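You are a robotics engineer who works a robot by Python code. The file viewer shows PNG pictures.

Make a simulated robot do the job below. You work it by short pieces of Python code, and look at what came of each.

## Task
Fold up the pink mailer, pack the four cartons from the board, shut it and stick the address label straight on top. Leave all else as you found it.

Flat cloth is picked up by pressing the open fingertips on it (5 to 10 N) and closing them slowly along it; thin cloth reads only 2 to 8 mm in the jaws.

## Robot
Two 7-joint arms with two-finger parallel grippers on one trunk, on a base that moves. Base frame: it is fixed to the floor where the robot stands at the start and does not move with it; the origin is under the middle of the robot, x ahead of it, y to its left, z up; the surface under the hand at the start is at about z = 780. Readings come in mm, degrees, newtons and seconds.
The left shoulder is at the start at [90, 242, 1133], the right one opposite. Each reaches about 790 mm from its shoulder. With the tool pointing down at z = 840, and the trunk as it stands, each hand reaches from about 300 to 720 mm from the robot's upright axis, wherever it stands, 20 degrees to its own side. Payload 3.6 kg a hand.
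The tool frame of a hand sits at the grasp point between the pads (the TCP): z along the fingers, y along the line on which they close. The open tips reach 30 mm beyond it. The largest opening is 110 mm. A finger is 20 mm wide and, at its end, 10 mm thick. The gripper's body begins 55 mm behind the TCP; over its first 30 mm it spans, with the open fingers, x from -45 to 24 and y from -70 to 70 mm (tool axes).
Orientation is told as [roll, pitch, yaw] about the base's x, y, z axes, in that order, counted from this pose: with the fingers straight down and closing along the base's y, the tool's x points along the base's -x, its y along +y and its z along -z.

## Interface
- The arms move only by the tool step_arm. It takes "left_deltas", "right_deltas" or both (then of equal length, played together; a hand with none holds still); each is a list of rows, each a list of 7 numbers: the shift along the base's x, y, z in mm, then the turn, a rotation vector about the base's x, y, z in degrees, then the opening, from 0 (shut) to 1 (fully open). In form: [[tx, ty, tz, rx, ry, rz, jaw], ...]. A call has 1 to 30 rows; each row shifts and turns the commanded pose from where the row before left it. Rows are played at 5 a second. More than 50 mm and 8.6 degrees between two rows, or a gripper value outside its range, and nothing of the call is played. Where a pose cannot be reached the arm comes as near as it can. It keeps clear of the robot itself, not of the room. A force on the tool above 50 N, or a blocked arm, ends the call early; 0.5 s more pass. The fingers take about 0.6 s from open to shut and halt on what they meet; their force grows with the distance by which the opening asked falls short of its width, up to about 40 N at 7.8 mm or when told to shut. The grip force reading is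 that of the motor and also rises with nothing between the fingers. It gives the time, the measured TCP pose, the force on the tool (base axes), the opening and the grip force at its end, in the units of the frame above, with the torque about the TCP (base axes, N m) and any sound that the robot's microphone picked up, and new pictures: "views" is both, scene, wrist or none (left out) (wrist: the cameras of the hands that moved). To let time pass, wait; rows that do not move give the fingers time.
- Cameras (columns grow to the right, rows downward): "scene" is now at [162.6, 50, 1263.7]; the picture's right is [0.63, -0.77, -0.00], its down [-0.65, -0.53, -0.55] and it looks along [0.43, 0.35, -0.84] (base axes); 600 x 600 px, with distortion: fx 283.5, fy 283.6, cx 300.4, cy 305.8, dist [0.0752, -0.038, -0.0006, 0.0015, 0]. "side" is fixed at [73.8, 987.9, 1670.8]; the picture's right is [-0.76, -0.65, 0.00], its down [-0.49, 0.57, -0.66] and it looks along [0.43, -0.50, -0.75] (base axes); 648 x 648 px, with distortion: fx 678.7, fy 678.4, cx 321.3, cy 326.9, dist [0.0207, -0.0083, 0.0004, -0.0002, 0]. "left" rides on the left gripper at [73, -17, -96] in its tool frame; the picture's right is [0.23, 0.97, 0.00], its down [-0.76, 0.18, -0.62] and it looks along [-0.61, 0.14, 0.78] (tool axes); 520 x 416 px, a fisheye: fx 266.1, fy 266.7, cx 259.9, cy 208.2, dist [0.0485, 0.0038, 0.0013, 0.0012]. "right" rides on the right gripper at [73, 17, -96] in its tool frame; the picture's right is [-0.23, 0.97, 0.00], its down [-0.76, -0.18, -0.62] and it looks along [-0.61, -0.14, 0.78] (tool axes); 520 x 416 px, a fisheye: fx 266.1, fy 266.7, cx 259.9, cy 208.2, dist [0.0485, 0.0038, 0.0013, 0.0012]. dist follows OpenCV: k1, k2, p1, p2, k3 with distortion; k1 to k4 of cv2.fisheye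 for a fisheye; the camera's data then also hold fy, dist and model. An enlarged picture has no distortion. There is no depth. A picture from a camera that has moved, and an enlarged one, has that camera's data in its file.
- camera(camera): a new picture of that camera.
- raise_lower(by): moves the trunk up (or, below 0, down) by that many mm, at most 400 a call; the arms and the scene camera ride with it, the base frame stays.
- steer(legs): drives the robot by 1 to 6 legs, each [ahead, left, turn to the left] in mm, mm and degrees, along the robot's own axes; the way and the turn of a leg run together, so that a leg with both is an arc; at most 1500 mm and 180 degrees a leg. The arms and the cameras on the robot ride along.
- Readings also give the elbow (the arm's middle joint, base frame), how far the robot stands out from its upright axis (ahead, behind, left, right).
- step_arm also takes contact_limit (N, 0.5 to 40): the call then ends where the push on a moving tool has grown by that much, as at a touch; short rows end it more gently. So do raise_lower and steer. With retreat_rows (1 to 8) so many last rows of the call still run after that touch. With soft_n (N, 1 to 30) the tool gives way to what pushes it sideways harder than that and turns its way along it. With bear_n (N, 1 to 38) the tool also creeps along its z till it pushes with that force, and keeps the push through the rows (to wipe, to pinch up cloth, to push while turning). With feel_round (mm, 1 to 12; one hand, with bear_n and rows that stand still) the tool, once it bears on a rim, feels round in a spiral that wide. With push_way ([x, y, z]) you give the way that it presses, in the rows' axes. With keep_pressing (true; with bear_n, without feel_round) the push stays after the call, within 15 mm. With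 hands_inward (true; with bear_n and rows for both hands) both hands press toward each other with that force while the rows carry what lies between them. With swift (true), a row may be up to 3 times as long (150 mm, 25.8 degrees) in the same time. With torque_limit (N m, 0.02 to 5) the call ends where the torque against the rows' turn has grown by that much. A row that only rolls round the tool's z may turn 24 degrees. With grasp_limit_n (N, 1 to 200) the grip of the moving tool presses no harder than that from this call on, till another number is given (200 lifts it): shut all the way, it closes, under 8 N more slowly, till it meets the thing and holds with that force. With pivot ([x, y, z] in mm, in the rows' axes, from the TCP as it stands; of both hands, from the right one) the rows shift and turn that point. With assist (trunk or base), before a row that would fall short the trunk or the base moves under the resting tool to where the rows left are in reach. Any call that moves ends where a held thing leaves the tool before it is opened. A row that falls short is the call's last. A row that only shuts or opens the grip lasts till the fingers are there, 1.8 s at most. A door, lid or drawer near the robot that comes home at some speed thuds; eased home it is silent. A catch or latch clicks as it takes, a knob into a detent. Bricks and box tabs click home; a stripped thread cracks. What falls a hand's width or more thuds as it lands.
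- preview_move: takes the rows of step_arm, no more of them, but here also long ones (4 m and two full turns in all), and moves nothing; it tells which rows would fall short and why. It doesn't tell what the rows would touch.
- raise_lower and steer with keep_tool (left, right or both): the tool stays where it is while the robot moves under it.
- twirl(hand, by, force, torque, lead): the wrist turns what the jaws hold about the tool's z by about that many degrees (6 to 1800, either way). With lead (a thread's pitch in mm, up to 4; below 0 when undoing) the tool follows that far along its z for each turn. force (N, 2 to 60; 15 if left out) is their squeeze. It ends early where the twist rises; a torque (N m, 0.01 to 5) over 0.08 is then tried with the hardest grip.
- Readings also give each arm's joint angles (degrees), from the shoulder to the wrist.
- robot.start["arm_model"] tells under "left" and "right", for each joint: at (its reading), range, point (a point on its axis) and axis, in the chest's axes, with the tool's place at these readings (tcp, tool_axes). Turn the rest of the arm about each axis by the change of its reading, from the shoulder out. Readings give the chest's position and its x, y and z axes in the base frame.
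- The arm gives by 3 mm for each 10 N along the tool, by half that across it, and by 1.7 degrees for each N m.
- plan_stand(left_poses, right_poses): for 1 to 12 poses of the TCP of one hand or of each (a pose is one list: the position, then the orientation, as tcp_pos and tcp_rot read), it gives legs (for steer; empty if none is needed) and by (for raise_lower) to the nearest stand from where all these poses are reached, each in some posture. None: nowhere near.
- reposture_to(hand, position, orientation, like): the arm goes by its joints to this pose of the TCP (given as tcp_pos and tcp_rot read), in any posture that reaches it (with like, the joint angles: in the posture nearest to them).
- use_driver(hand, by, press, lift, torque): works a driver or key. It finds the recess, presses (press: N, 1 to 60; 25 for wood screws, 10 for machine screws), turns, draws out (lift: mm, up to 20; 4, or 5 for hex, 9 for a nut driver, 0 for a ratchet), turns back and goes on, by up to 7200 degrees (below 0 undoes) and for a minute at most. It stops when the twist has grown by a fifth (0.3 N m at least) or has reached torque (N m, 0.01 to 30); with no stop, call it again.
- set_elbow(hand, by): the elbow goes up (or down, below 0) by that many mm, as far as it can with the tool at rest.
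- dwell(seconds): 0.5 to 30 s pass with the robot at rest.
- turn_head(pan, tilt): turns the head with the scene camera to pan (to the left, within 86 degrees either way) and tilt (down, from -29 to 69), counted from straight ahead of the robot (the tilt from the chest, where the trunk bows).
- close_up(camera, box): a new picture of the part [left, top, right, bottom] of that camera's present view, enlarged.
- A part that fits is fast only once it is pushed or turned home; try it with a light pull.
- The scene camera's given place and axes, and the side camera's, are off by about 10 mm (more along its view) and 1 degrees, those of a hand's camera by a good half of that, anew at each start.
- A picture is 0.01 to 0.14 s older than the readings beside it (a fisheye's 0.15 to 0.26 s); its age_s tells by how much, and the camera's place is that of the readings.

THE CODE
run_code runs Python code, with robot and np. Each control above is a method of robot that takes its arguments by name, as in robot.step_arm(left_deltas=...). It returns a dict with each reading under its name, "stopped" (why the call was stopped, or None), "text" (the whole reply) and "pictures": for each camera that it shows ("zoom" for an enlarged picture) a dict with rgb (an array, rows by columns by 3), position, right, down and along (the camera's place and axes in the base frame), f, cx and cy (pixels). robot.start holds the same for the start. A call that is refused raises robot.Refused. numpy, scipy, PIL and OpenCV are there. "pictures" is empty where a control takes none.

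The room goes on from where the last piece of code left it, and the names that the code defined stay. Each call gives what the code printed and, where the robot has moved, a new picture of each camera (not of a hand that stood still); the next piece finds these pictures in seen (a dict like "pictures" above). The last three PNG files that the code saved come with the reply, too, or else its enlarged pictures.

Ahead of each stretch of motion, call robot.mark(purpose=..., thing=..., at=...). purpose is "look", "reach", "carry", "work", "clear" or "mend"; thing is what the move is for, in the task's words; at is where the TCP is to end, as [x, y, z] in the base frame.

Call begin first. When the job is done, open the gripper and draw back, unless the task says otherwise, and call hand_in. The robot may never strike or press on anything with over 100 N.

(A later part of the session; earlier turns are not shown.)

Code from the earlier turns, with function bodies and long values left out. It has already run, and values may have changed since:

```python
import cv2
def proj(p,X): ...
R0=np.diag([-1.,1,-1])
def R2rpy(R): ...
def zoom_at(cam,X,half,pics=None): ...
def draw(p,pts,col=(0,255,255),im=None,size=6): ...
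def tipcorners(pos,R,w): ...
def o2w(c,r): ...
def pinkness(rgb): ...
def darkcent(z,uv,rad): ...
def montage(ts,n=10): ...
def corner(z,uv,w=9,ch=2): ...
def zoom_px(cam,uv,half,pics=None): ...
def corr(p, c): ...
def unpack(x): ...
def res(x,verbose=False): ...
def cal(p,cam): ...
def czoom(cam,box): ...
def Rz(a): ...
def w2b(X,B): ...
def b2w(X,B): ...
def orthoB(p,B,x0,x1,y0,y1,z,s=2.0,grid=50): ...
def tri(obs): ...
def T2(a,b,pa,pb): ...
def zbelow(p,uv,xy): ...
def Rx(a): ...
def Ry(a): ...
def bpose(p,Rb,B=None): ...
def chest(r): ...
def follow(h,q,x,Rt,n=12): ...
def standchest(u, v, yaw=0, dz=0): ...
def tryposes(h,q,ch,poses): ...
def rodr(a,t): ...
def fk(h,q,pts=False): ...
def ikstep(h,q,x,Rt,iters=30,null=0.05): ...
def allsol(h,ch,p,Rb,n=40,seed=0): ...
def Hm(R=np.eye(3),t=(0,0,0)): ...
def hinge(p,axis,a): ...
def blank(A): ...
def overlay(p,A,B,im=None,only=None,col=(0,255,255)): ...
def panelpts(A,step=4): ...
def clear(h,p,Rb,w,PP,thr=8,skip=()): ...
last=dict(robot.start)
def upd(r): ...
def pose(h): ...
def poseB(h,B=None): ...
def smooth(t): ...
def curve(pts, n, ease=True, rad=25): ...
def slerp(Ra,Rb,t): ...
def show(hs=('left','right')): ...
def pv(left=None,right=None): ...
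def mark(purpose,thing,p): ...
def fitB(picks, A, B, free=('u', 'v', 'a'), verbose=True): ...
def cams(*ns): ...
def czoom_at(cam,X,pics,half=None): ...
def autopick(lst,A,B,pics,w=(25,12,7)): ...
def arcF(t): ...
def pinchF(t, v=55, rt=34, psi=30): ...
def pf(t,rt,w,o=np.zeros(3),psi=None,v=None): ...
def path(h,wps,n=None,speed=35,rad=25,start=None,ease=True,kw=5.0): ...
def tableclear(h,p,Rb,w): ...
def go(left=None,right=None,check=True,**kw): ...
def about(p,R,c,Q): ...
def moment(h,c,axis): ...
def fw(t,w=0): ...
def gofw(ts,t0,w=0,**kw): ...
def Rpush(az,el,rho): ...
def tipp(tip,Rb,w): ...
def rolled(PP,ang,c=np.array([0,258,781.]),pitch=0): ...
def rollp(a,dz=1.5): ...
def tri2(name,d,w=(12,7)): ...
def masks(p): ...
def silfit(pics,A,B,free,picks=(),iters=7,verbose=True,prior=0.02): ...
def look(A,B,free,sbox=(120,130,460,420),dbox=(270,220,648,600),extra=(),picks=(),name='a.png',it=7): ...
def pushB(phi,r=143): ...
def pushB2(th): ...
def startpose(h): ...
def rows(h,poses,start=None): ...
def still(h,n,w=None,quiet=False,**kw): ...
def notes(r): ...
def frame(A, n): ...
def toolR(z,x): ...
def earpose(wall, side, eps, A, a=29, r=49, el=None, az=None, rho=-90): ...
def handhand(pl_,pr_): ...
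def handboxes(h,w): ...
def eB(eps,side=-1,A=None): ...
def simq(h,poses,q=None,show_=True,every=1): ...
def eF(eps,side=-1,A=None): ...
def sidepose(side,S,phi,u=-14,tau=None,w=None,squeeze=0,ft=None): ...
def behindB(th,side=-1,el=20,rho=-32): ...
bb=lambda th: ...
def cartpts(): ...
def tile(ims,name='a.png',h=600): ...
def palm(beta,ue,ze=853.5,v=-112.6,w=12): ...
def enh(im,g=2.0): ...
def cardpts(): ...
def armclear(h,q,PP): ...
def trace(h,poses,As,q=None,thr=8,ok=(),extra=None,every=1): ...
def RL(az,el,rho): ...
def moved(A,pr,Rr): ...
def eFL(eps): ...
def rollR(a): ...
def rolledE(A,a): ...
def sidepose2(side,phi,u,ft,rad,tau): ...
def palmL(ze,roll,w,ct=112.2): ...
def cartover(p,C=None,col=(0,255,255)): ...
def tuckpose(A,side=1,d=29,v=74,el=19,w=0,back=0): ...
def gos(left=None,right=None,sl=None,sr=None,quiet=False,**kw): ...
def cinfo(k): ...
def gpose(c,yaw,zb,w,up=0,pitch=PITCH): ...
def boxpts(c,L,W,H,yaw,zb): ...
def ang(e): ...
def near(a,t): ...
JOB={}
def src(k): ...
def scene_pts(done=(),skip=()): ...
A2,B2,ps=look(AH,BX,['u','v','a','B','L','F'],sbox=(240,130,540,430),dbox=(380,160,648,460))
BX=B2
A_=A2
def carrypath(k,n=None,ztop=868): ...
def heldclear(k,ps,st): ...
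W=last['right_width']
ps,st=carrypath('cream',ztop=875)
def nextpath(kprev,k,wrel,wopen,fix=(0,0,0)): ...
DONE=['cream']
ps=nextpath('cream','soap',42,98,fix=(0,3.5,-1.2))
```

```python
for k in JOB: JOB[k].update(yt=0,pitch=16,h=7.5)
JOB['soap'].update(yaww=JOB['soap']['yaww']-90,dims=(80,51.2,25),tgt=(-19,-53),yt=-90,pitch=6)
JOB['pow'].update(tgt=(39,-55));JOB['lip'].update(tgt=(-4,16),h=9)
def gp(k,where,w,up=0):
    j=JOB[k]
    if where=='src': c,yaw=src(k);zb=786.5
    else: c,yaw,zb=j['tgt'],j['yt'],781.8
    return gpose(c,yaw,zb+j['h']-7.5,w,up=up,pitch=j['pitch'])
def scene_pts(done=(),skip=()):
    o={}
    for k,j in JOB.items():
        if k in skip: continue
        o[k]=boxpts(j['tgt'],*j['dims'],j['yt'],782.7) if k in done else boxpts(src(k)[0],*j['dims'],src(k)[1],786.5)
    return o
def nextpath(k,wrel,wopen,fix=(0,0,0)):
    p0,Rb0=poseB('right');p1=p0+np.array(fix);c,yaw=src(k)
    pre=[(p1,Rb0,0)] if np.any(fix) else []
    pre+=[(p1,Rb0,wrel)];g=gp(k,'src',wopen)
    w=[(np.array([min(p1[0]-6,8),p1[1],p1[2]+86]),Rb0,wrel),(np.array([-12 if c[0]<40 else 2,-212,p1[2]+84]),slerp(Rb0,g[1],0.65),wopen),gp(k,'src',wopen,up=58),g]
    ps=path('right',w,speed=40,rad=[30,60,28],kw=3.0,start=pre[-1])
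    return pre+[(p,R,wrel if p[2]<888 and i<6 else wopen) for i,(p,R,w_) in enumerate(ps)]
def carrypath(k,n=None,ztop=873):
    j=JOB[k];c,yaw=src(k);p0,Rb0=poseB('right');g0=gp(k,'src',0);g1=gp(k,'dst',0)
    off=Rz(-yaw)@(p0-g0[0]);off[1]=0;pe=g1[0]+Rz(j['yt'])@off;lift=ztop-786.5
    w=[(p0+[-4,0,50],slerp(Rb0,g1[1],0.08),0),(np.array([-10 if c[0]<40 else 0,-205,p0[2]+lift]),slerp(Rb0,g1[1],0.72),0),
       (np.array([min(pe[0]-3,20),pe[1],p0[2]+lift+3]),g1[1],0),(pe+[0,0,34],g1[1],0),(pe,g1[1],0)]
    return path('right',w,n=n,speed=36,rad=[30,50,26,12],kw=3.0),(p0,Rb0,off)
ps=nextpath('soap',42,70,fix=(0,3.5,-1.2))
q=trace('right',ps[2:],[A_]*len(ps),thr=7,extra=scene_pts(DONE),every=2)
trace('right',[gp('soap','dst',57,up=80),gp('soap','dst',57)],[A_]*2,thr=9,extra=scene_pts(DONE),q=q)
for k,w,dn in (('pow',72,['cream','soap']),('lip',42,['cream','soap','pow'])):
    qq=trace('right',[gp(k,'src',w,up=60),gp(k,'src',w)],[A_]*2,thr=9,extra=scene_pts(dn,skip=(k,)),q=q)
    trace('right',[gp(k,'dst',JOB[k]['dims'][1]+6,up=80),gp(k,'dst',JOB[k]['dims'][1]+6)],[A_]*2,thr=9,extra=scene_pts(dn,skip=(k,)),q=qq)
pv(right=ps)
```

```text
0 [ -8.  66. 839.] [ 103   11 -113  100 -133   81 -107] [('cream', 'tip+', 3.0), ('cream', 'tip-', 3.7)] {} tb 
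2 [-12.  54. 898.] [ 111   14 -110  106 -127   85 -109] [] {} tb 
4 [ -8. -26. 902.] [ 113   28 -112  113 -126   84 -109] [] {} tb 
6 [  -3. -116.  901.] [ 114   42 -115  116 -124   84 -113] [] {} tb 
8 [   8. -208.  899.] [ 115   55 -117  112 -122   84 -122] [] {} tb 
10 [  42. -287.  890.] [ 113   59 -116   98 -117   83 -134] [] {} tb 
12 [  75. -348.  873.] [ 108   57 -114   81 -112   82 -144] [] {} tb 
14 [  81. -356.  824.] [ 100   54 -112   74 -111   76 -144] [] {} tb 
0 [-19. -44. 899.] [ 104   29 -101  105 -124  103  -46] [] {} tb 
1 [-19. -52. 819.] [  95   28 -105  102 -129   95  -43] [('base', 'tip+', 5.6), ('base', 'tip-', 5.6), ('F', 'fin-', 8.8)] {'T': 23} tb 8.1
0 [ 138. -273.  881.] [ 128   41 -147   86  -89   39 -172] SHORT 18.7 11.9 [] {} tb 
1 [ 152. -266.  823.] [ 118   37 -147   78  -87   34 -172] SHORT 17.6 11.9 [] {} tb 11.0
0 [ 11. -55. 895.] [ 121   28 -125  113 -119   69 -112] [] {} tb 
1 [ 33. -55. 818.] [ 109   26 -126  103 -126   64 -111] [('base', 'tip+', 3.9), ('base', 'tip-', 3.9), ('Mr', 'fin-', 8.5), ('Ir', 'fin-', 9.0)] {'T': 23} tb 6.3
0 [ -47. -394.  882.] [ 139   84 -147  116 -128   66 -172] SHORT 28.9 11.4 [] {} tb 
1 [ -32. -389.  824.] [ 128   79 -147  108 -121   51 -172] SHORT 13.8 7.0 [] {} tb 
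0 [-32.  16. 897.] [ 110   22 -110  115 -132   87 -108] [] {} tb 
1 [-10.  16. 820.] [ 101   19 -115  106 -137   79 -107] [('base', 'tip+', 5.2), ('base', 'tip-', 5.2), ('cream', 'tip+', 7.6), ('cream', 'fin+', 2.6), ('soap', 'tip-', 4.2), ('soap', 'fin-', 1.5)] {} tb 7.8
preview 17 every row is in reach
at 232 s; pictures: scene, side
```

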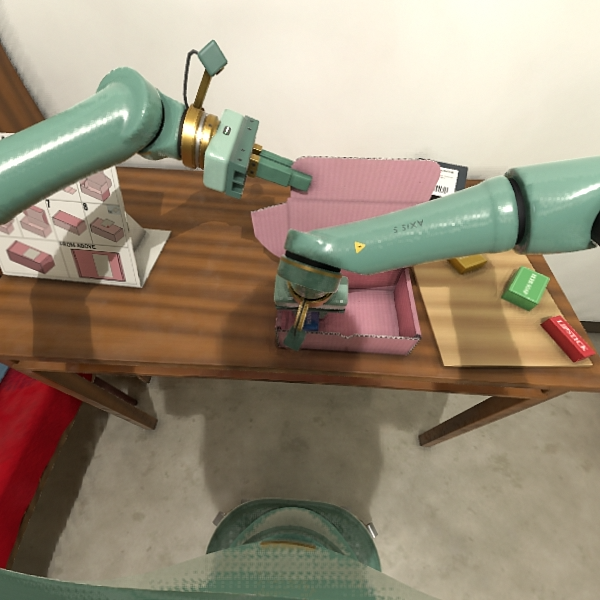

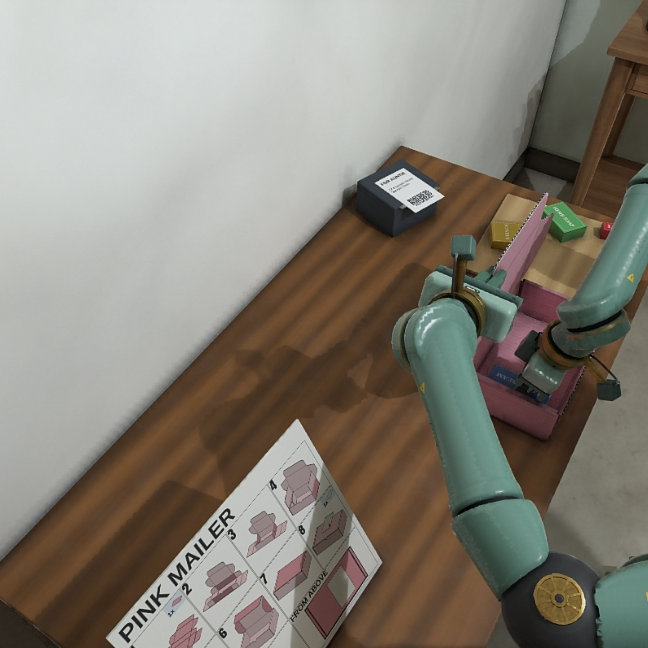

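```python
JOB['pow'].update(yaww=JOB['pow']['yaww']-90)
JOB['lip'].update(yaww=JOB['lip']['yaww']-90,dims=(23.6,77.7,22.3),yt=-90,pitch=4,h=7.5,tgt=(-4,17))
mark('reach','herb soap carton',ps[-1][0])
r=gos(right=ps);show(['left'])
A2,B2,ps_=look(A_,BX,['u','v','a','B','L','F'],sbox=(240,130,540,430),dbox=(380,160,648,460));print(w2b(B2[0],BX),B2[1]-BX[1])
```

```text
t 235.8 None []
right pos [  81.4 -353.   825.4] rpy [  0.3  -5.8 -35.7] F [-0.4  1.1  0. ] T [-0.03  0.01 -0.02] w 69.5 g 0.0 q [ 101.   54. -114.   75. -110.   75. -144.]
left pos [  74.7  101.8 1029.3] rpy [-0.1 71.2 89.7] F [-0.6 -0.4 -1.5] T [ 0.08 -0.05 -0.02] w 2.0 g 39.9 q [ 84.  35. -72.  85. 149. -58. 132.]
fit {'u': 2.0, 'v': 0.2, 'a': -0.0, 'B': 84.5, 'L': 7.4, 'F': 88.9} sd [0.1 0.1 0.1 0.3 0.3 0.2] med 0.65 B in B0 [ -65.7 -118.8    0. ] -0.43
[2.01 0.19 0.  ] -0.039034898119883366
at 236 s; pictures: scene, right, side, a.png
```

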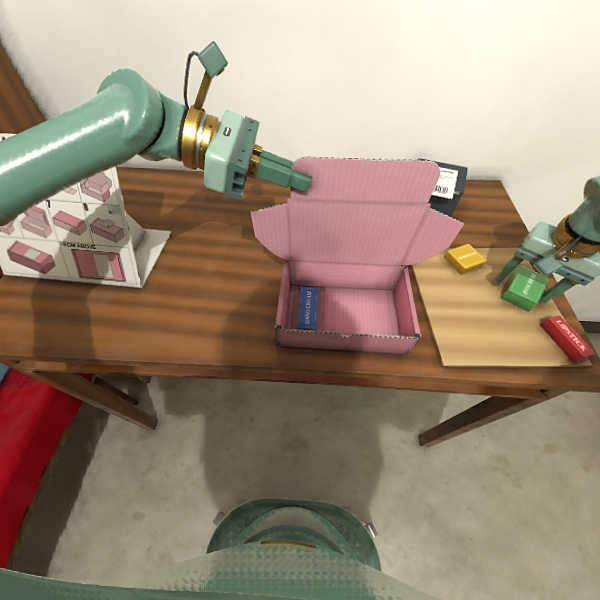

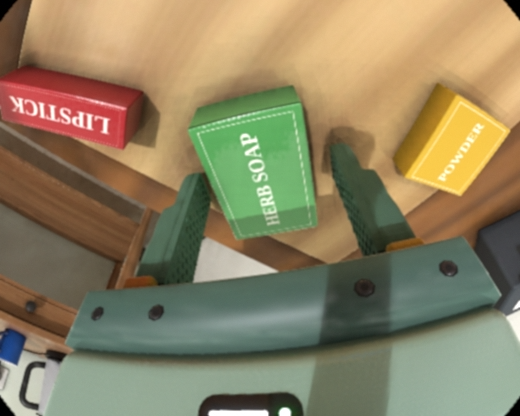

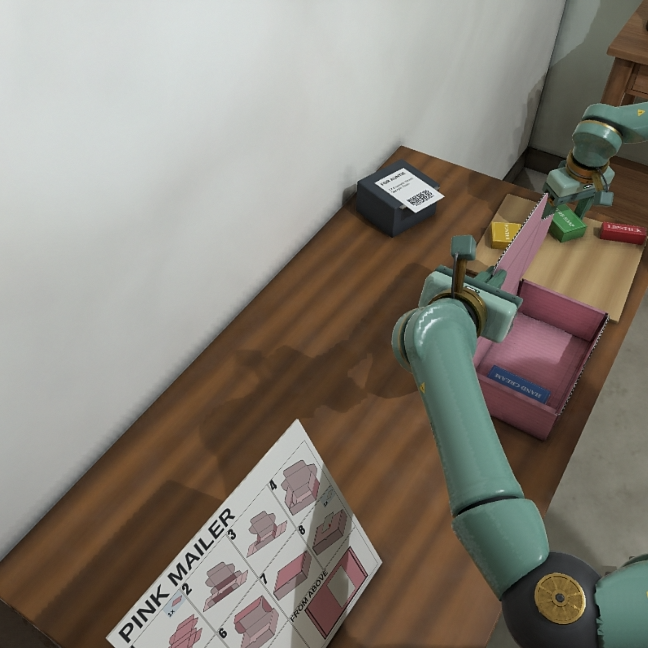

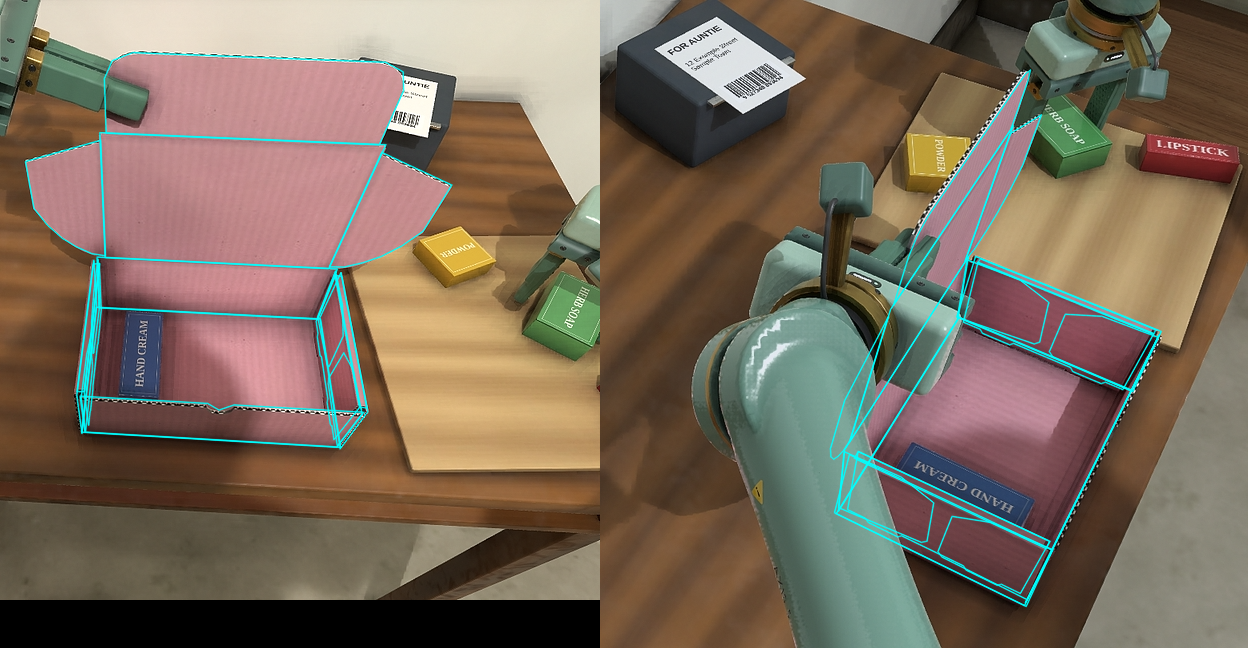

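```python
BX=B2;A_=A2
def pickcarry(k):
    mark('reach',NAME[k],poseB('right')[0])
    r=still('right',1,w=0,grasp_limit_n=14);W=last['right_width']
    assert abs(W-JOB[k]['dims'][1])<3,W
    ps,st=carrypath(k);hc=heldclear(k,ps,st);print(st[2].round(1),hc)
    trace('right',[(p,R,W) for p,R,w in ps],[A_]*len(ps),thr=8,extra=scene_pts(DONE,skip=(k,)),every=2)
    bad=[h for h in hc if h[1]<8 and h[2] not in JOB]+[h for h in hc if h[1]<2.5]
    assert not bad,bad
    n=len(ps);ps=[(p+np.array([0,3.0,0])*min(1,i/4),R,w) for i,(p,R,w) in enumerate(ps)]
    mark('carry',NAME[k],ps[-1][0]);r=gos(right=ps);print('target',gp(k,'dst',0)[0].round(1));return r
NAME={'soap':'herb soap carton','pow':'powder carton','lip':'lipstick carton'}
r=pickcarry('soap')
```

```text
t 237.9 None []
right pos [  77.9 -352.3  826.1] rpy [  0.3  -5.8 -35.7] F [-0.7 -0.1  1.3] T [ 0.01 -0.06  0.  ] w 51.5 g 11.1 q [ 101.   54. -114.   75. -110.   75. -144.]
[-3.5  0.   2.3] [(11, 12.5, 'Mr'), (12, 15.9, 'Mr')]
0 [  76. -352.  844.] [ 103   55 -113   77 -111   78 -142] [] {} tb 
2 [  64. -332.  881.] [ 108   57 -113   85 -115   85 -132] [] {} tb 
4 [  35. -276.  895.] [ 109   57 -110   97 -120   91 -108] [] {} tb 
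6 [   6. -209.  909.] [ 109   53 -107  107 -123   98  -82] [] {} tb 
8 [ -10. -136.  914.] [ 107   43 -104  109 -124  101  -64] [] {} tb 
10 [-20. -66. 914.] [ 105   32 -102  107 -123  104  -49] [] {} tb 
12 [-19. -49. 863.] [ 100   29 -104  104 -126   98  -44] [] {'T': 24} tb 
14 [-19. -49. 821.] [  96   27 -106  101 -128   94  -42] [('base', 'tip+', 7.8), ('base', 'tip-', 7.8)] {'T': 21} tb 10.3
t 241.3 None []
right pos [-15.4 -47.2 822.1] rpy [  0.  -6. -90.] F [0.8 1.2 3.4] T [ 0.01  0.05 -0.04] w 51.5 g 10.9 q [  97.   27. -108.  100. -126.   93.  -42.]
target [-19.  -52.4 819.1]
at 241 s; pictures: scene, right, side
```

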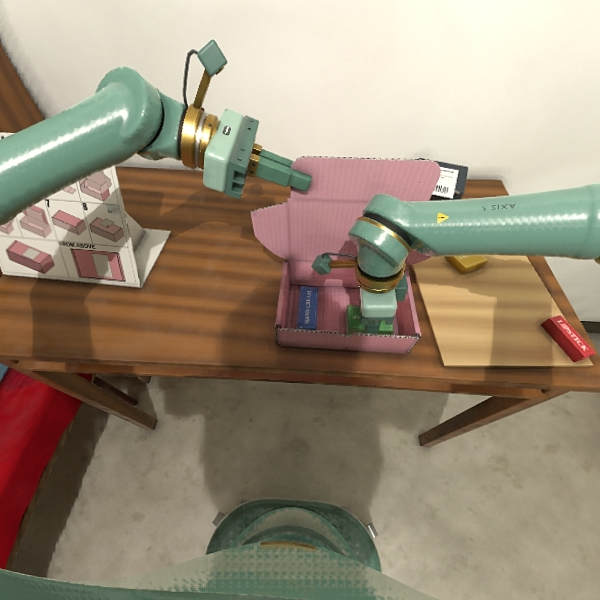

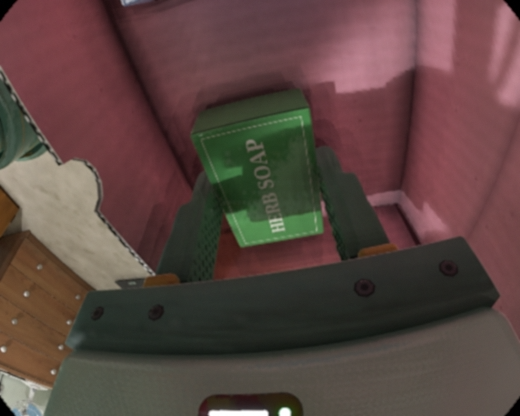

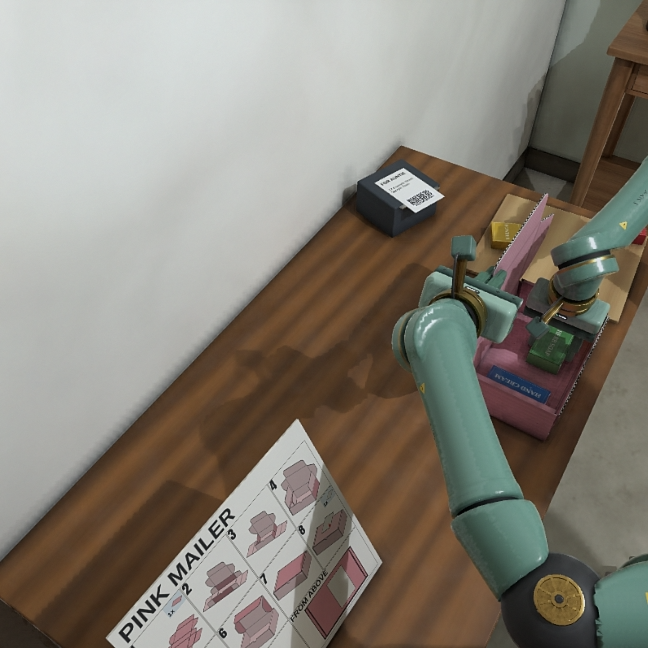

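```python
DONE=['cream','soap']
ps=nextpath('pow',57.5,74,fix=(-5.5,-1,0.6))
q=trace('right',ps[2:],[A_]*len(ps),thr=9,extra=scene_pts(DONE),every=1)
qq=trace('right',[gp('pow','dst',61,up=80),gp('pow','dst',61)],[A_]*2,thr=9,extra=scene_pts(DONE,skip=('pow',)),q=q);pv(right=ps)
```

```text
0 [-23. -48. 847.] [ 100   28 -107  104 -125   95  -41] [('F', 'fin-', 5.5), ('soap', 'tip+', 8.6)] {'T': 23} tb 
1 [-25. -48. 880.] [ 104   29 -106  106 -122   98  -42] [('F', 'tip-', 8.5)] {} tb 
2 [-23. -71. 908.] [ 109   32 -106  108 -120  100  -47] [] {} tb 
3 [ -15. -115.  908.] [ 111   38 -110  110 -121   99  -56] [] {} tb 
4 [  -6. -162.  907.] [ 114   44 -113  110 -123   98  -66] [] {} tb 
5 [  17. -204.  903.] [ 115   47 -116  106 -125   96  -77] [('dr', 'rail', 1.0), ('dr', 'body', 7.4), ('dr', 'fin+', 8.8), ('dr', 'brk+', 8.0)] {} tb 
6 [  59. -224.  896.] [ 113   44 -116   95 -124   93  -87] [('dr', 'body', 8.7), ('dr', 'cam', 3.7)] {'T': 27} tb 
7 [ 102. -234.  887.] [ 110   39 -116   83 -122   90  -95] [('L', 'cam', -3.0), ('T', 'cam', 1.6), ('dr', 'cam', -17.4)] {'T': 19} tb 
8 [ 138. -243.  875.] [ 106   34 -115   70 -120   88 -103] [('dr', 'cam', 4.8)] {} tb 
9 [ 150. -252.  846.] [ 102   32 -114   63 -120   84 -106] [] {'dr': 25} tb 
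10 [ 153. -258.  823.] [  98   31 -113   60 -120   82 -106] [] {'dr': 20} tb 11.0
0 [ 11. -55. 895.] [ 112   33 -114  112 -128   80 -119] [] {} tb 
1 [ 33. -55. 818.] [ 102   29 -116  102 -133   72 -118] [('base', 'tip+', 3.9), ('base', 'tip-', 3.9), ('Mr', 'fin-', 8.5), ('Ir', 'fin-', 9.0)] {'T': 22} tb 6.3
preview 13 every row is in reach
at 241 s; pictures: scene, side
```

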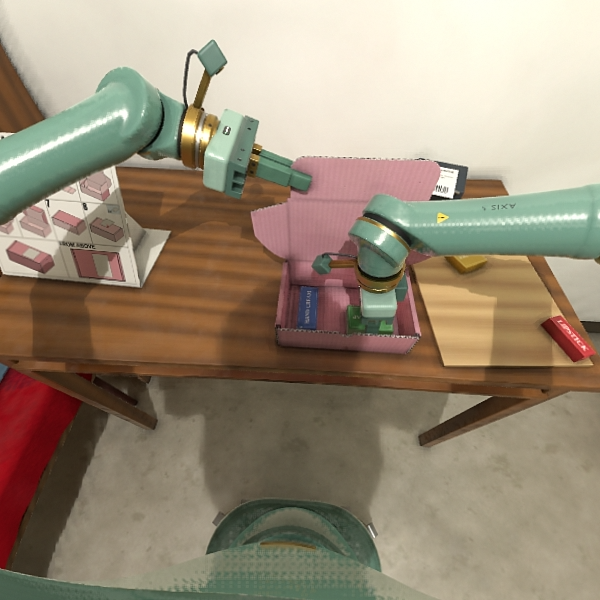

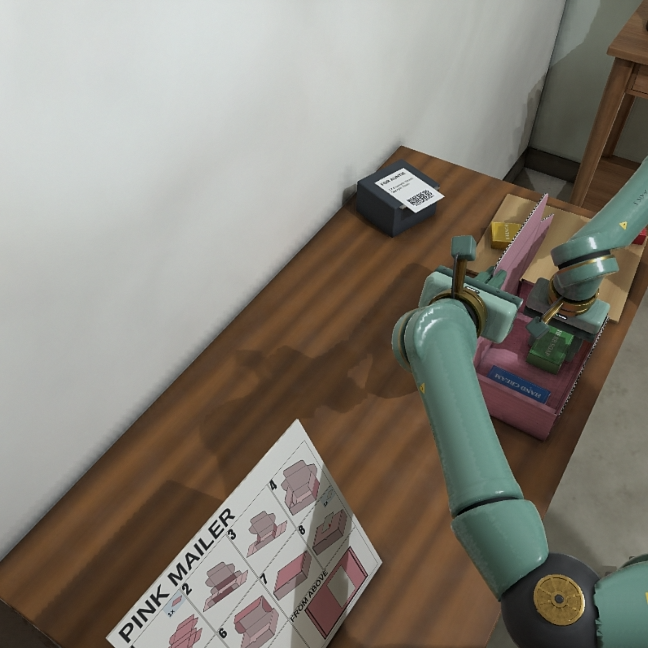

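```python
JOB['pow'].update(pitch=14)
p0,Rb0=poseB('right');p1=p0+np.array([-5.5,-1,0.6]);g=gp('pow','src',74);print(g[0],src('pow'))
pre=[(p1,Rb0,0),(p1,Rb0,57.5)]
w=[(p1+[0,0,86],Rb0,57.5),(np.array([-8,-240,902]),Rz(-74)@Ry(-9),74),(np.array([70,-318,880]),Rz(-70)@Ry(-12),74),(np.array([158,-306,862]),Rz(-66)@Ry(-14),74),(g[0]+[2,-2,33],g[1],74),g]
pp=path('right',w,speed=36,rad=[30,55,45,26,14],kw=3.0,start=pre[-1])
ps=pre+[(p,R,57.5 if p[2]<888 and i<6 else 74) for i,(p,R,w_) in enumerate(pp)]
def dense(ps,m=3):
    o=[]
    for a,b in zip(ps,ps[1:]): o+=[(a[0]*(1-t)+b[0]*t,slerp(a[1],b[1],t),b[2]) for t in np.arange(1,m+1)/m]
    return o
def minclear(h,ps,PP,thr=15):
    best={}
    for p in dense(ps):
        for n,b,d in clear(h,*p,PP,thr=thr):
            if d<best.get((n,b),99):best[(n,b)]=d
    return best
q=trace('right',ps[2:],[A_]*len(ps),thr=12,extra=scene_pts(DONE),every=1)
print(minclear('right',ps[4:],{**panelpts(A_),**scene_pts(DONE)}));pv(right=ps)
```

```text
[ 153.65 -258.83  823.11] (array([ 155.74, -263.11,  806.  ]), np.float64(-64.01972767478307))
0 [-21. -48. 844.] [ 100   28 -107  103 -125   94  -42] [('F', 'tip-', 11.8), ('F', 'fin-', 7.2), ('soap', 'tip+', 5.2), ('soap', 'tip-', 7.1)] {'T': 22} tb 
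1 [-21. -48. 871.] [ 103   28 -106  105 -123   97  -43] [] {'T': 27} tb 
2 [-20. -56. 901.] [ 107   30 -105  106 -120   99  -45] [] {} tb 
3 [-18. -90. 907.] [ 110   35 -107  109 -120   99  -51] [] {} tb 
4 [ -15. -130.  906.] [ 111   41 -110  110 -121   98  -58] [] {} tb 
5 [ -13. -171.  904.] [ 113   47 -112  111 -122   97  -66] [] {} tb 
6 [  -7. -214.  902.] [ 114   52 -115  110 -123   96  -76] [] {} tb 
7 [  10. -254.  897.] [ 114   55 -116  105 -124   94  -85] [] {} tb 
8 [  38. -286.  889.] [ 112   55 -116   97 -123   92  -93] [] {} tb 
9 [  72. -308.  880.] [ 110   52 -115   87 -122   89 -100] [] {} tb 
10 [ 110. -312.  872.] [ 106   45 -114   74 -120   87 -106] [] {} tb 
11 [ 145. -306.  864.] [ 103   38 -112   62 -118   86 -112] [] {} tb 
12 [ 157. -280.  859.] [ 102   34 -112   59 -118   86 -113] [] {} tb 
13 [ 155. -260.  844.] [ 100   32 -111   59 -119   85 -110] [('pow', 'tip+', 11.9), ('pow', 'tip-', 11.0)] {} tb 
14 [ 154. -259.  823.] [  98   32 -111   58 -119   83 -109] [('pow', 'tip+', 9.5), ('pow', 'fin+', 11.7), ('pow', 'tip-', 9.5), ('pow', 'fin-', 11.7)] {'dr': 26} tb 11.4
{('pow', 'tip+'): 9.5, ('pow', 'tip-'): 9.1, ('pow', 'fin+'): 11.7, ('pow', 'fin-'): 11.7}
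preview 17 every row is in reach
at 241 s; pictures: scene, side
```

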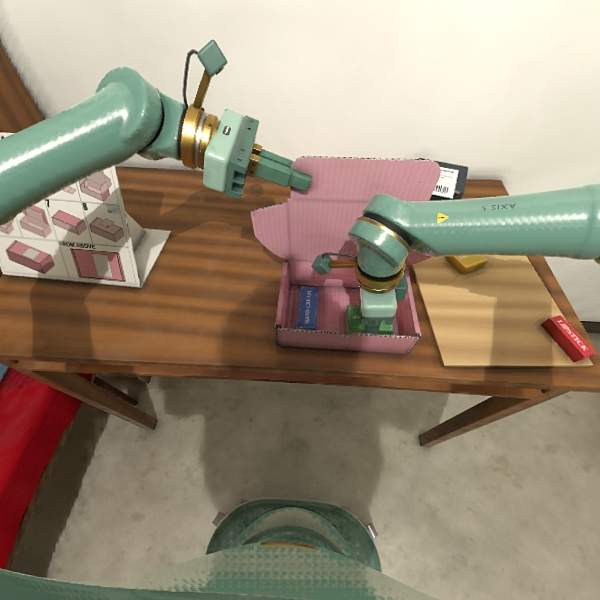

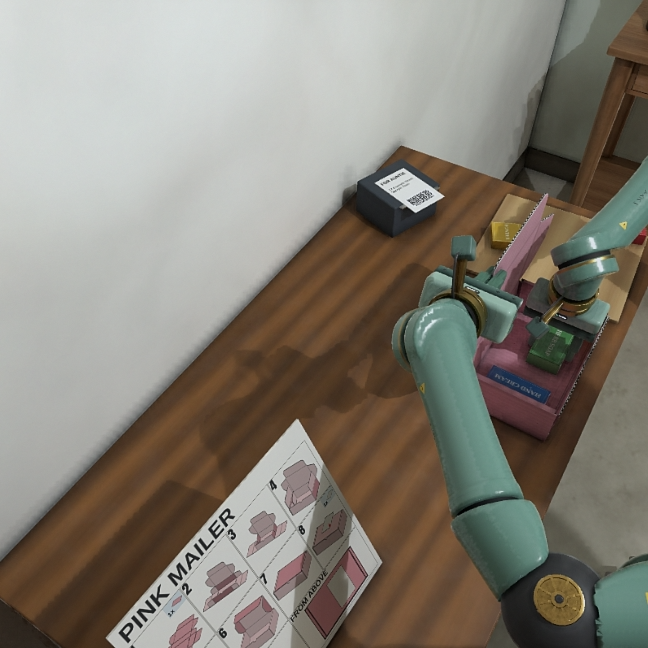

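```python
mark('reach','powder carton',ps[-1][0])
r=gos(right=ps);show(['left'])
A2,B2,ps_=look(A_,BX,['u','v','a','B','L','F'],sbox=(240,130,540,430),dbox=(380,160,648,460));print(w2b(B2[0],BX),B2[1]-BX[1])
def packover(p,B,keys):
    im=np.ascontiguousarray(p['rgb']).astype(np.uint8)
    for k in keys:
        j=JOB[k];L,W,H=j['dims'];c=np.array([[L/2,W/2,H],[L/2,-W/2,H],[-L/2,-W/2,H],[-L/2,W/2,H]])@Rz(j['yt']).T+[*j['tgt'],782.7]
        cv2.polylines(im,[np.round(proj(p,b2w(c,B))*16).astype(np.int32)],True,(0,255,255),1,cv2.LINE_AA,4)
    return im
tile([packover(czoom('scene',(270,240,430,400)),B2,JOB),packover(czoom('side',(470,290,620,440)),B2,JOB)],'b.png')
```

```text
t 245.5 None []
right pos [ 151.7 -258.6  821.2] rpy [ -0.3 -14.1 -64. ] F [ 0.1 -0.3 -0.4] T [ 0.01 -0.    0.01] w 73.8 g 0.1 q [  99.   31. -114.   59. -116.   81. -108.]
left pos [  72.4  101.8 1029.3] rpy [-0.1 71.1 89.9] F [-0.8  0.  -1.9] T [ 0.08 -0.01 -0.04] w 2.0 g 40.0 q [ 84.  35. -72.  86. 149. -58. 133.]
fit {'u': -0.3, 'v': 0.3, 'a': -0.0, 'B': 84.3, 'L': 7.8, 'F': 88.9} sd [0.1 0.1 0.1 0.3 0.3 0.2] med 0.61 B in B0 [ -66.  -118.5    0. ] -0.47
[-0.32  0.3   0.  ] -0.044387492930786365
at 246 s; pictures: scene, right, side, a.png, b.png
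```

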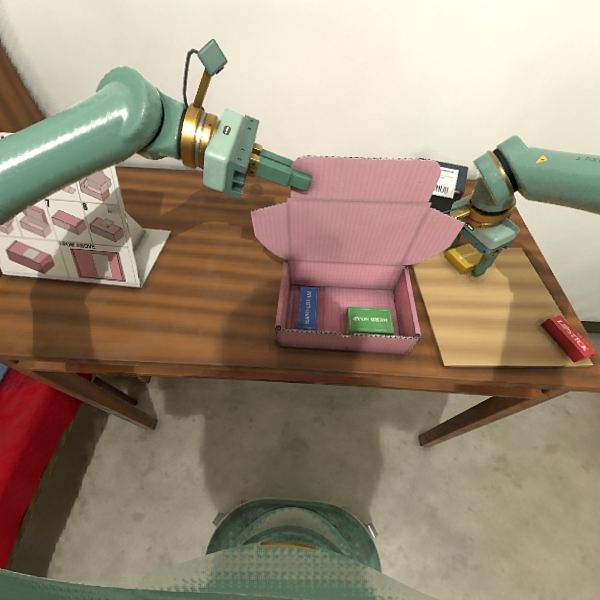

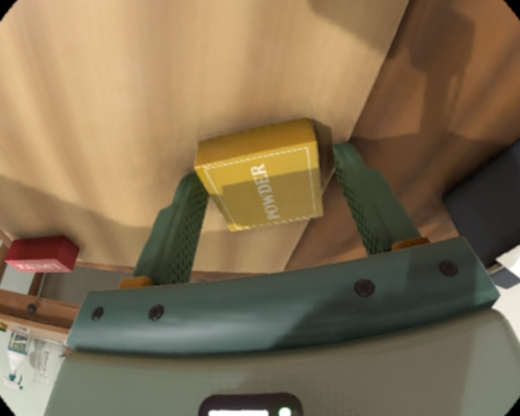

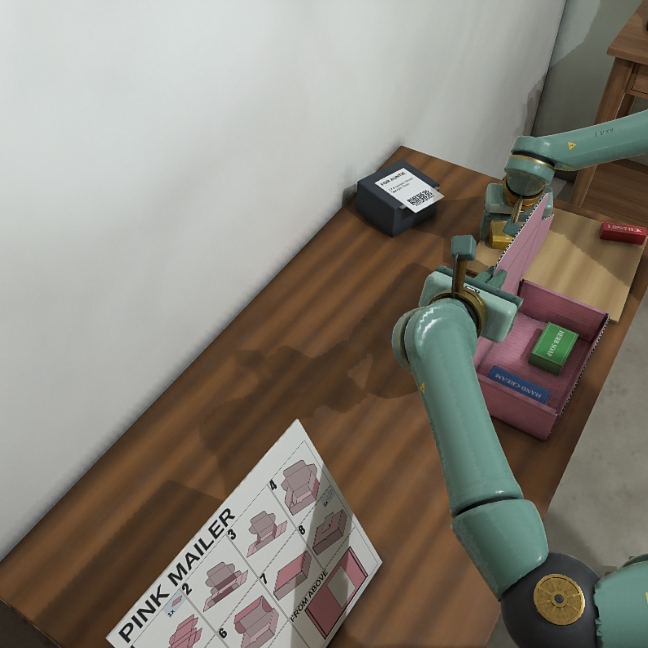

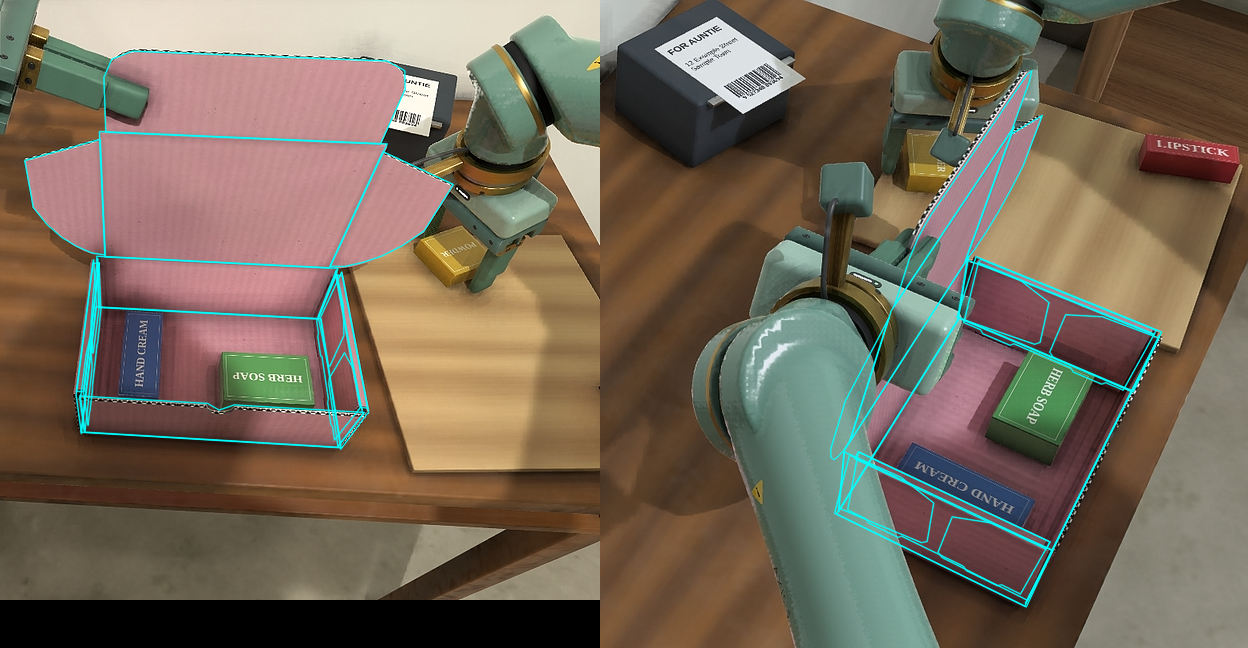

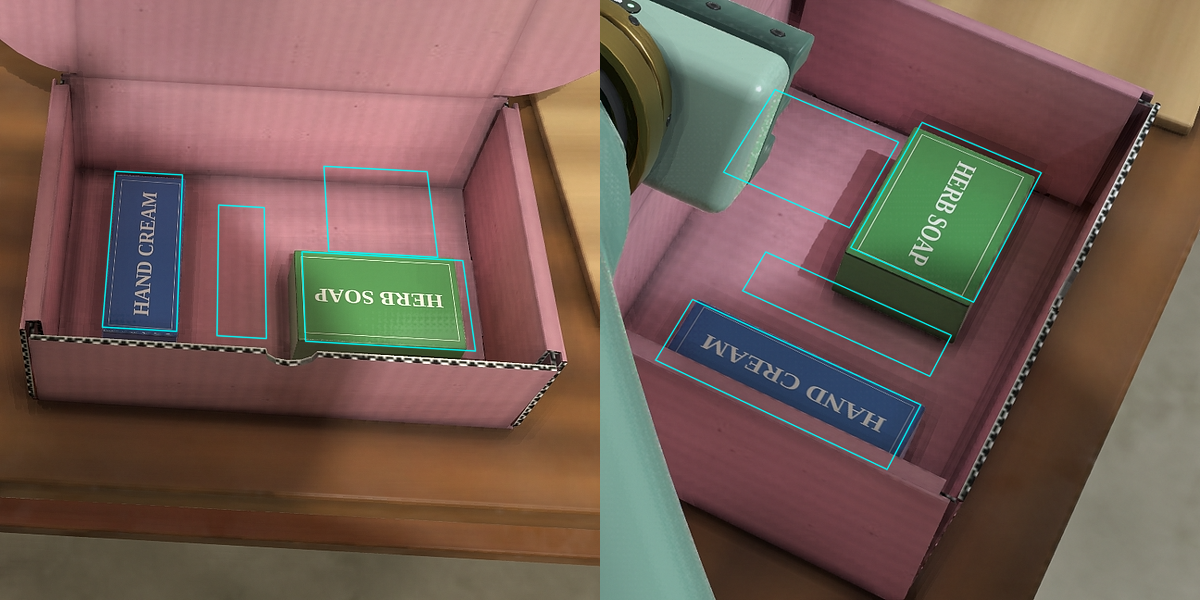

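```python
BX=B2;A_=A2;JOB['soap']['tgt']=(-18.3,-50.5);JOB['pow']['tgt']=(39.3,-53);k='pow'
r=still('right',1,w=0,grasp_limit_n=14);W=last['right_width'];assert abs(W-55)<3
c,yaw=src(k);p0,Rb0=poseB('right');g0=gp(k,'src',0);g1=gp(k,'dst',0);off=Rz(-yaw)@(p0-g0[0]);off[1]=0;pe=g1[0]+off;print(off,pe)
Rp=lambda y:Rz(y)@Ry(-14)
w=[(p0+[3,-8,26],Rb0,0),(np.array([152,-300,860]),Rp(-60),0),(np.array([70,-300,882]),Rp(-40),0),(np.array([10,-200,908]),Rp(-16),0),(np.array([14,-53,911]),g1[1],0),(pe+[-2,2,58],g1[1],0),(pe+[0,2,32],g1[1],0)]
ps=path('right',w,speed=36,rad=[13,28,50,50,24,12],kw=3.0)
print(heldclear(k,ps,(p0,Rb0)));PPs={**panelpts(A_),**scene_pts(DONE,skip=(k,))}
mc=minclear('right',[(p0,Rb0,W)]+[(p,R,W) for p,R,w_ in ps],PPs,thr=18);print(mc)
q=trace('right',[(p,R,W) for p,R,w_ in ps],[A_]*len(ps),thr=8,extra=scene_pts(DONE,skip=(k,)));pv(right=ps)
```

```text
t 247.4 None []
right pos [ 152.4 -258.6  821.2] rpy [ -0.2 -14.1 -64. ] F [-0.3 -0.2  0.3] T [ 0.01 -0.   -0.01] w 55.5 g 11.9 q [  99.   32. -114.   59. -116.   81. -108.]
[-1.14  0.   -1.91] [ 33.4 -53.  816.5]
[(14, 11.1, 'B'), (15, 7.6, 'soap')]
{('dr', 'cam'): 11.7, ('dr', 'rail'): 12.9, ('L', 'back'): 13.6, ('Mr', 'fin-'): 15.2, ('Ir', 'fin-'): 15.7, ('eBr', 'fin-'): 17.8}
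0 [ 154. -264.  837.] [ 101   32 -114   59 -117   83 -109] [] {} tb 
1 [ 154. -279.  852.] [ 102   34 -113   60 -117   84 -113] [] {} tb 
2 [ 144. -298.  862.] [ 104   39 -113   65 -117   83 -115] [] {} tb 
3 [ 119. -300.  869.] [ 106   45 -114   76 -120   82 -118] [] {} tb 
4 [  89. -297.  877.] [ 109   51 -115   88 -123   82 -119] [] {} tb 
5 [  61. -280.  886.] [ 111   55 -115   98 -125   83 -122] [] {} tb 
6 [  41. -252.  894.] [ 113   56 -115  105 -126   84 -124] [] {} tb 
7 [  25. -222.  902.] [ 114   56 -115  111 -127   85 -124] [] {} tb 
8 [  14. -188.  907.] [ 114   53 -114  114 -128   85 -125] [] {} tb 
9 [  11. -153.  909.] [ 113   48 -113  115 -127   85 -124] [] {} tb 
10 [  12. -119.  910.] [ 113   43 -111  114 -127   85 -124] [] {} tb 
11 [ 13. -87. 910.] [ 112   38 -110  113 -126   85 -124] [] {} tb 
12 [ 16. -59. 907.] [ 111   34 -110  111 -126   84 -125] [] {} tb 
13 [ 26. -52. 886.] [ 108   31 -111  107 -127   82 -124] [] {} tb 
14 [ 32. -51. 865.] [ 106   30 -112  104 -128   79 -124] [] {'T': 19} tb 
15 [ 33. -51. 848.] [ 104   30 -113  103 -129   77 -123] [] {'T': 15} tb 
preview 16 every row is in reach
at 247 s; pictures: scene, right, side
```

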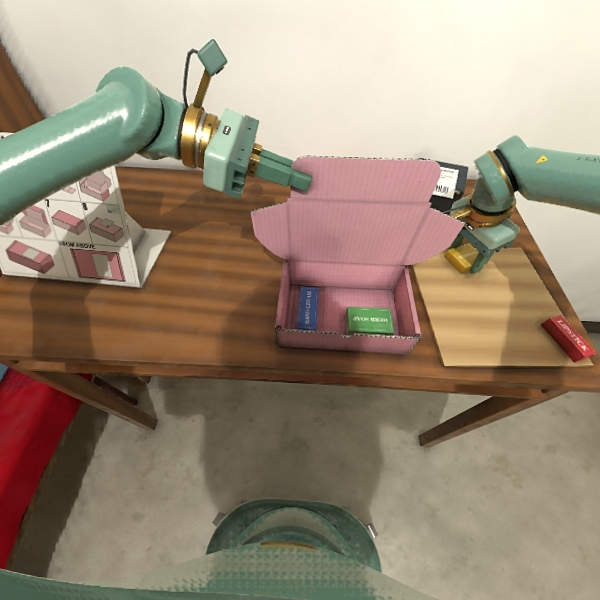

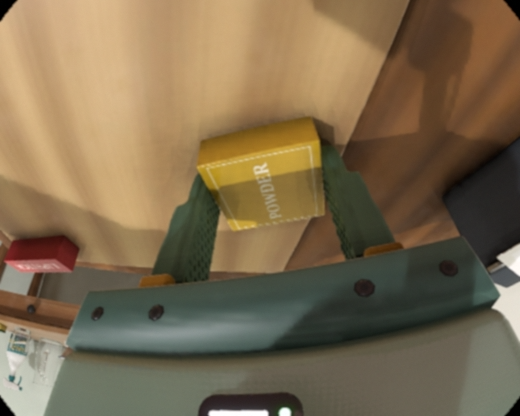

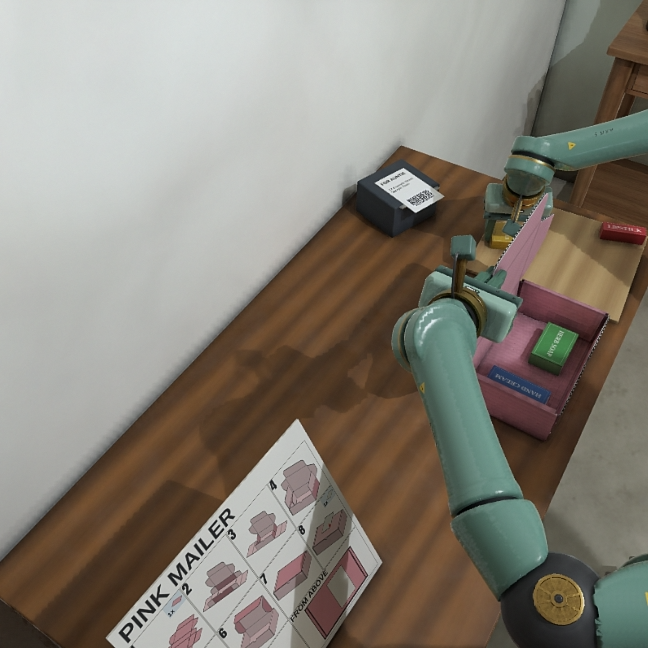

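```python
mark('carry','powder carton',pe)
r=gos(right=ps);show(['left']);print(pe)
```

```text
t 251.0 None []
right pos [ 34.3 -49.8 845.8] rpy [  0.1 -13.9  -0.1] F [-0.4  0.4  0.2] T [ 0.01 -0.03 -0.05] w 55.5 g 11.8 q [ 105.   29. -114.  102. -127.   75. -122.]
left pos [  72.9  101.6 1029.2] rpy [-0.1 71.  89.8] F [ 0.1  0.6 -2. ] T [ 0.1  -0.01 -0.02] w 2.0 g 39.5 q [ 84.  35. -72.  86. 149. -58. 133.]
[ 33.4 -53.  816.5]
at 251 s; pictures: scene, right, side
```

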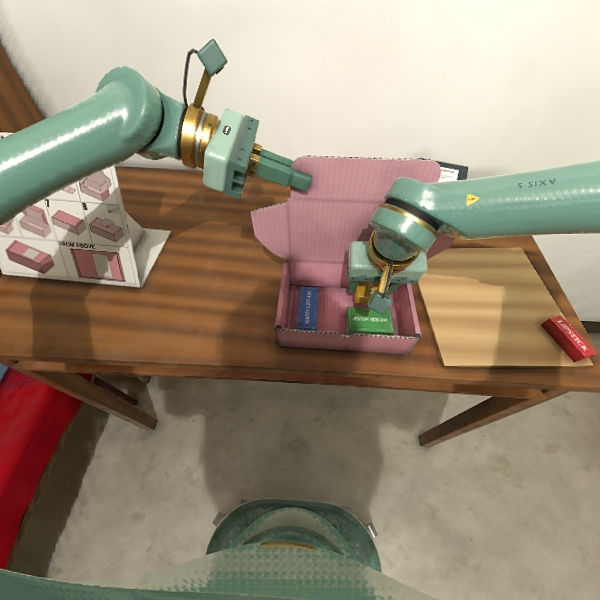

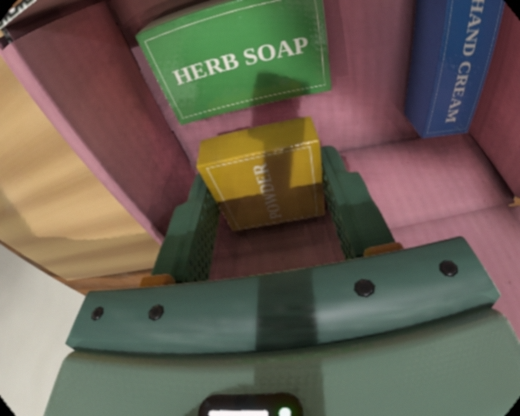

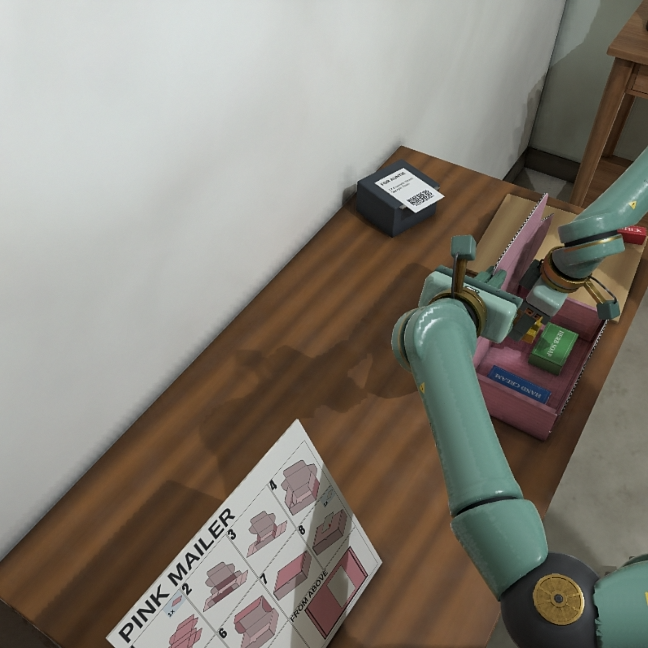

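```python
p0,Rb0=poseB('right');pf_=np.array([33.6,-50.5,816.3])
r=gos(right=[(p0+(pf_-p0)*t,Ry(-14),0) for t in (0.35,0.7,0.92,1)])
assert np.linalg.norm(last['right_ft_force'])<7 and poseB('right')[0][2]<819
JOB['pow']['tgt']=(39.5,-50.5);DONE=['cream','soap','pow']
p1,Rb1=poseB('right');g=gp('lip','src',96);print(src('lip'))
pre=[(p1,Rb1,61.5)]
w=[(p1+[-16,0,88],Rb1,61.5),(np.array([-10,-200,902]),slerp(Rb1,g[1],0.5),96),gp('lip','src',96,up=55),g]
pp=path('right',w,speed=40,rad=[28,60,28],kw=3.0,start=pre[-1])
ps=pre+[(p,R,61.5 if p[2]<888 and i<6 else 96) for i,(p,R,w_) in enumerate(pp)]
q=trace('right',ps,[A_]*len(ps),thr=8,extra=scene_pts(DONE),every=2)
mc=minclear('right',ps[3:],{**panelpts(A_),**scene_pts(DONE)});print(mc)
trace('right',[gp('lip','dst',84,up=85),gp('lip','dst',84)],[A_]*2,thr=12,extra=scene_pts(DONE,skip=('lip',)),q=q);pv(right=ps)
```

```text
t 252.1 None []
right pos [ 34.6 -51.4 818. ] rpy [  0.2 -13.9  -0.1] F [ 0.7 -1.3  0.2] T [0.03 0.01 0.01] w 55.5 g 12.0 q [ 102.   28. -116.  101. -130.   73. -120.]
(array([ -27.23, -387.39,  808.8 ]), np.float64(-70.22059386490719))
0 [ 35. -51. 818.] [ 102   28 -115  101 -129   73 -120] [('base', 'tip+', 3.8), ('base', 'tip-', 3.6), ('pow', 'tip+', 2.4), ('pow', 'fin+', 6.1), ('pow', 'tip-', 4.1), ('pow', 'fin-', 6.8)] {'L': 24, 'T': 13} tb 6.1
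2 [ 29. -51. 851.] [ 106   30 -115  104 -127   76 -121] [] {'T': 19} tb 
4 [ 19. -57. 897.] [ 112   32 -113  109 -124   80 -123] [] {} tb 
6 [   8. -109.  904.] [ 114   41 -113  113 -124   84 -116] [] {} tb 
8 [  -4. -171.  902.] [ 114   51 -114  116 -125   86 -111] [] {} tb 
10 [ -13. -235.  897.] [ 114   61 -114  115 -125   89 -109] [] {} tb 
12 [ -20. -297.  890.] [ 112   68 -114  111 -124   90 -109] [] {} tb 
14 [ -25. -353.  883.] [ 110   74 -112  105 -123   91 -110] [] {} tb 
16 [ -28. -385.  858.] [ 106   75 -111  100 -122   88 -109] [] {} tb 
18 [ -27. -388.  824.] [ 100   74 -110   97 -121   82 -107] [] {} tb 
{('eBr', 'tip-'): 3.4, ('Sr', 'tip-'): 3.8, ('Mr', 'tip-'): -1.7, ('Ir', 'tip-'): -1.6, ('lip', 'tip+'): 9.1, ('lip', 'tip-'): 9.1, ('lip', 'fin+'): 11.3, ('lip', 'fin-'): 11.3}
0 [ -4.  23. 904.] [ 102   18  -98   95 -123  104  -45] [] {'T': 27} tb 
1 [ -4.  17. 819.] [  94   17 -103   91 -127   95  -42] [('base', 'tip+', 5.8), ('base', 'tip-', 5.8), ('F', 'fin-', 10.3)] {'L': 18, 'T': 5} tb 8.4
preview 19 every row is in reach
at 252 s; pictures: scene, right, side
```

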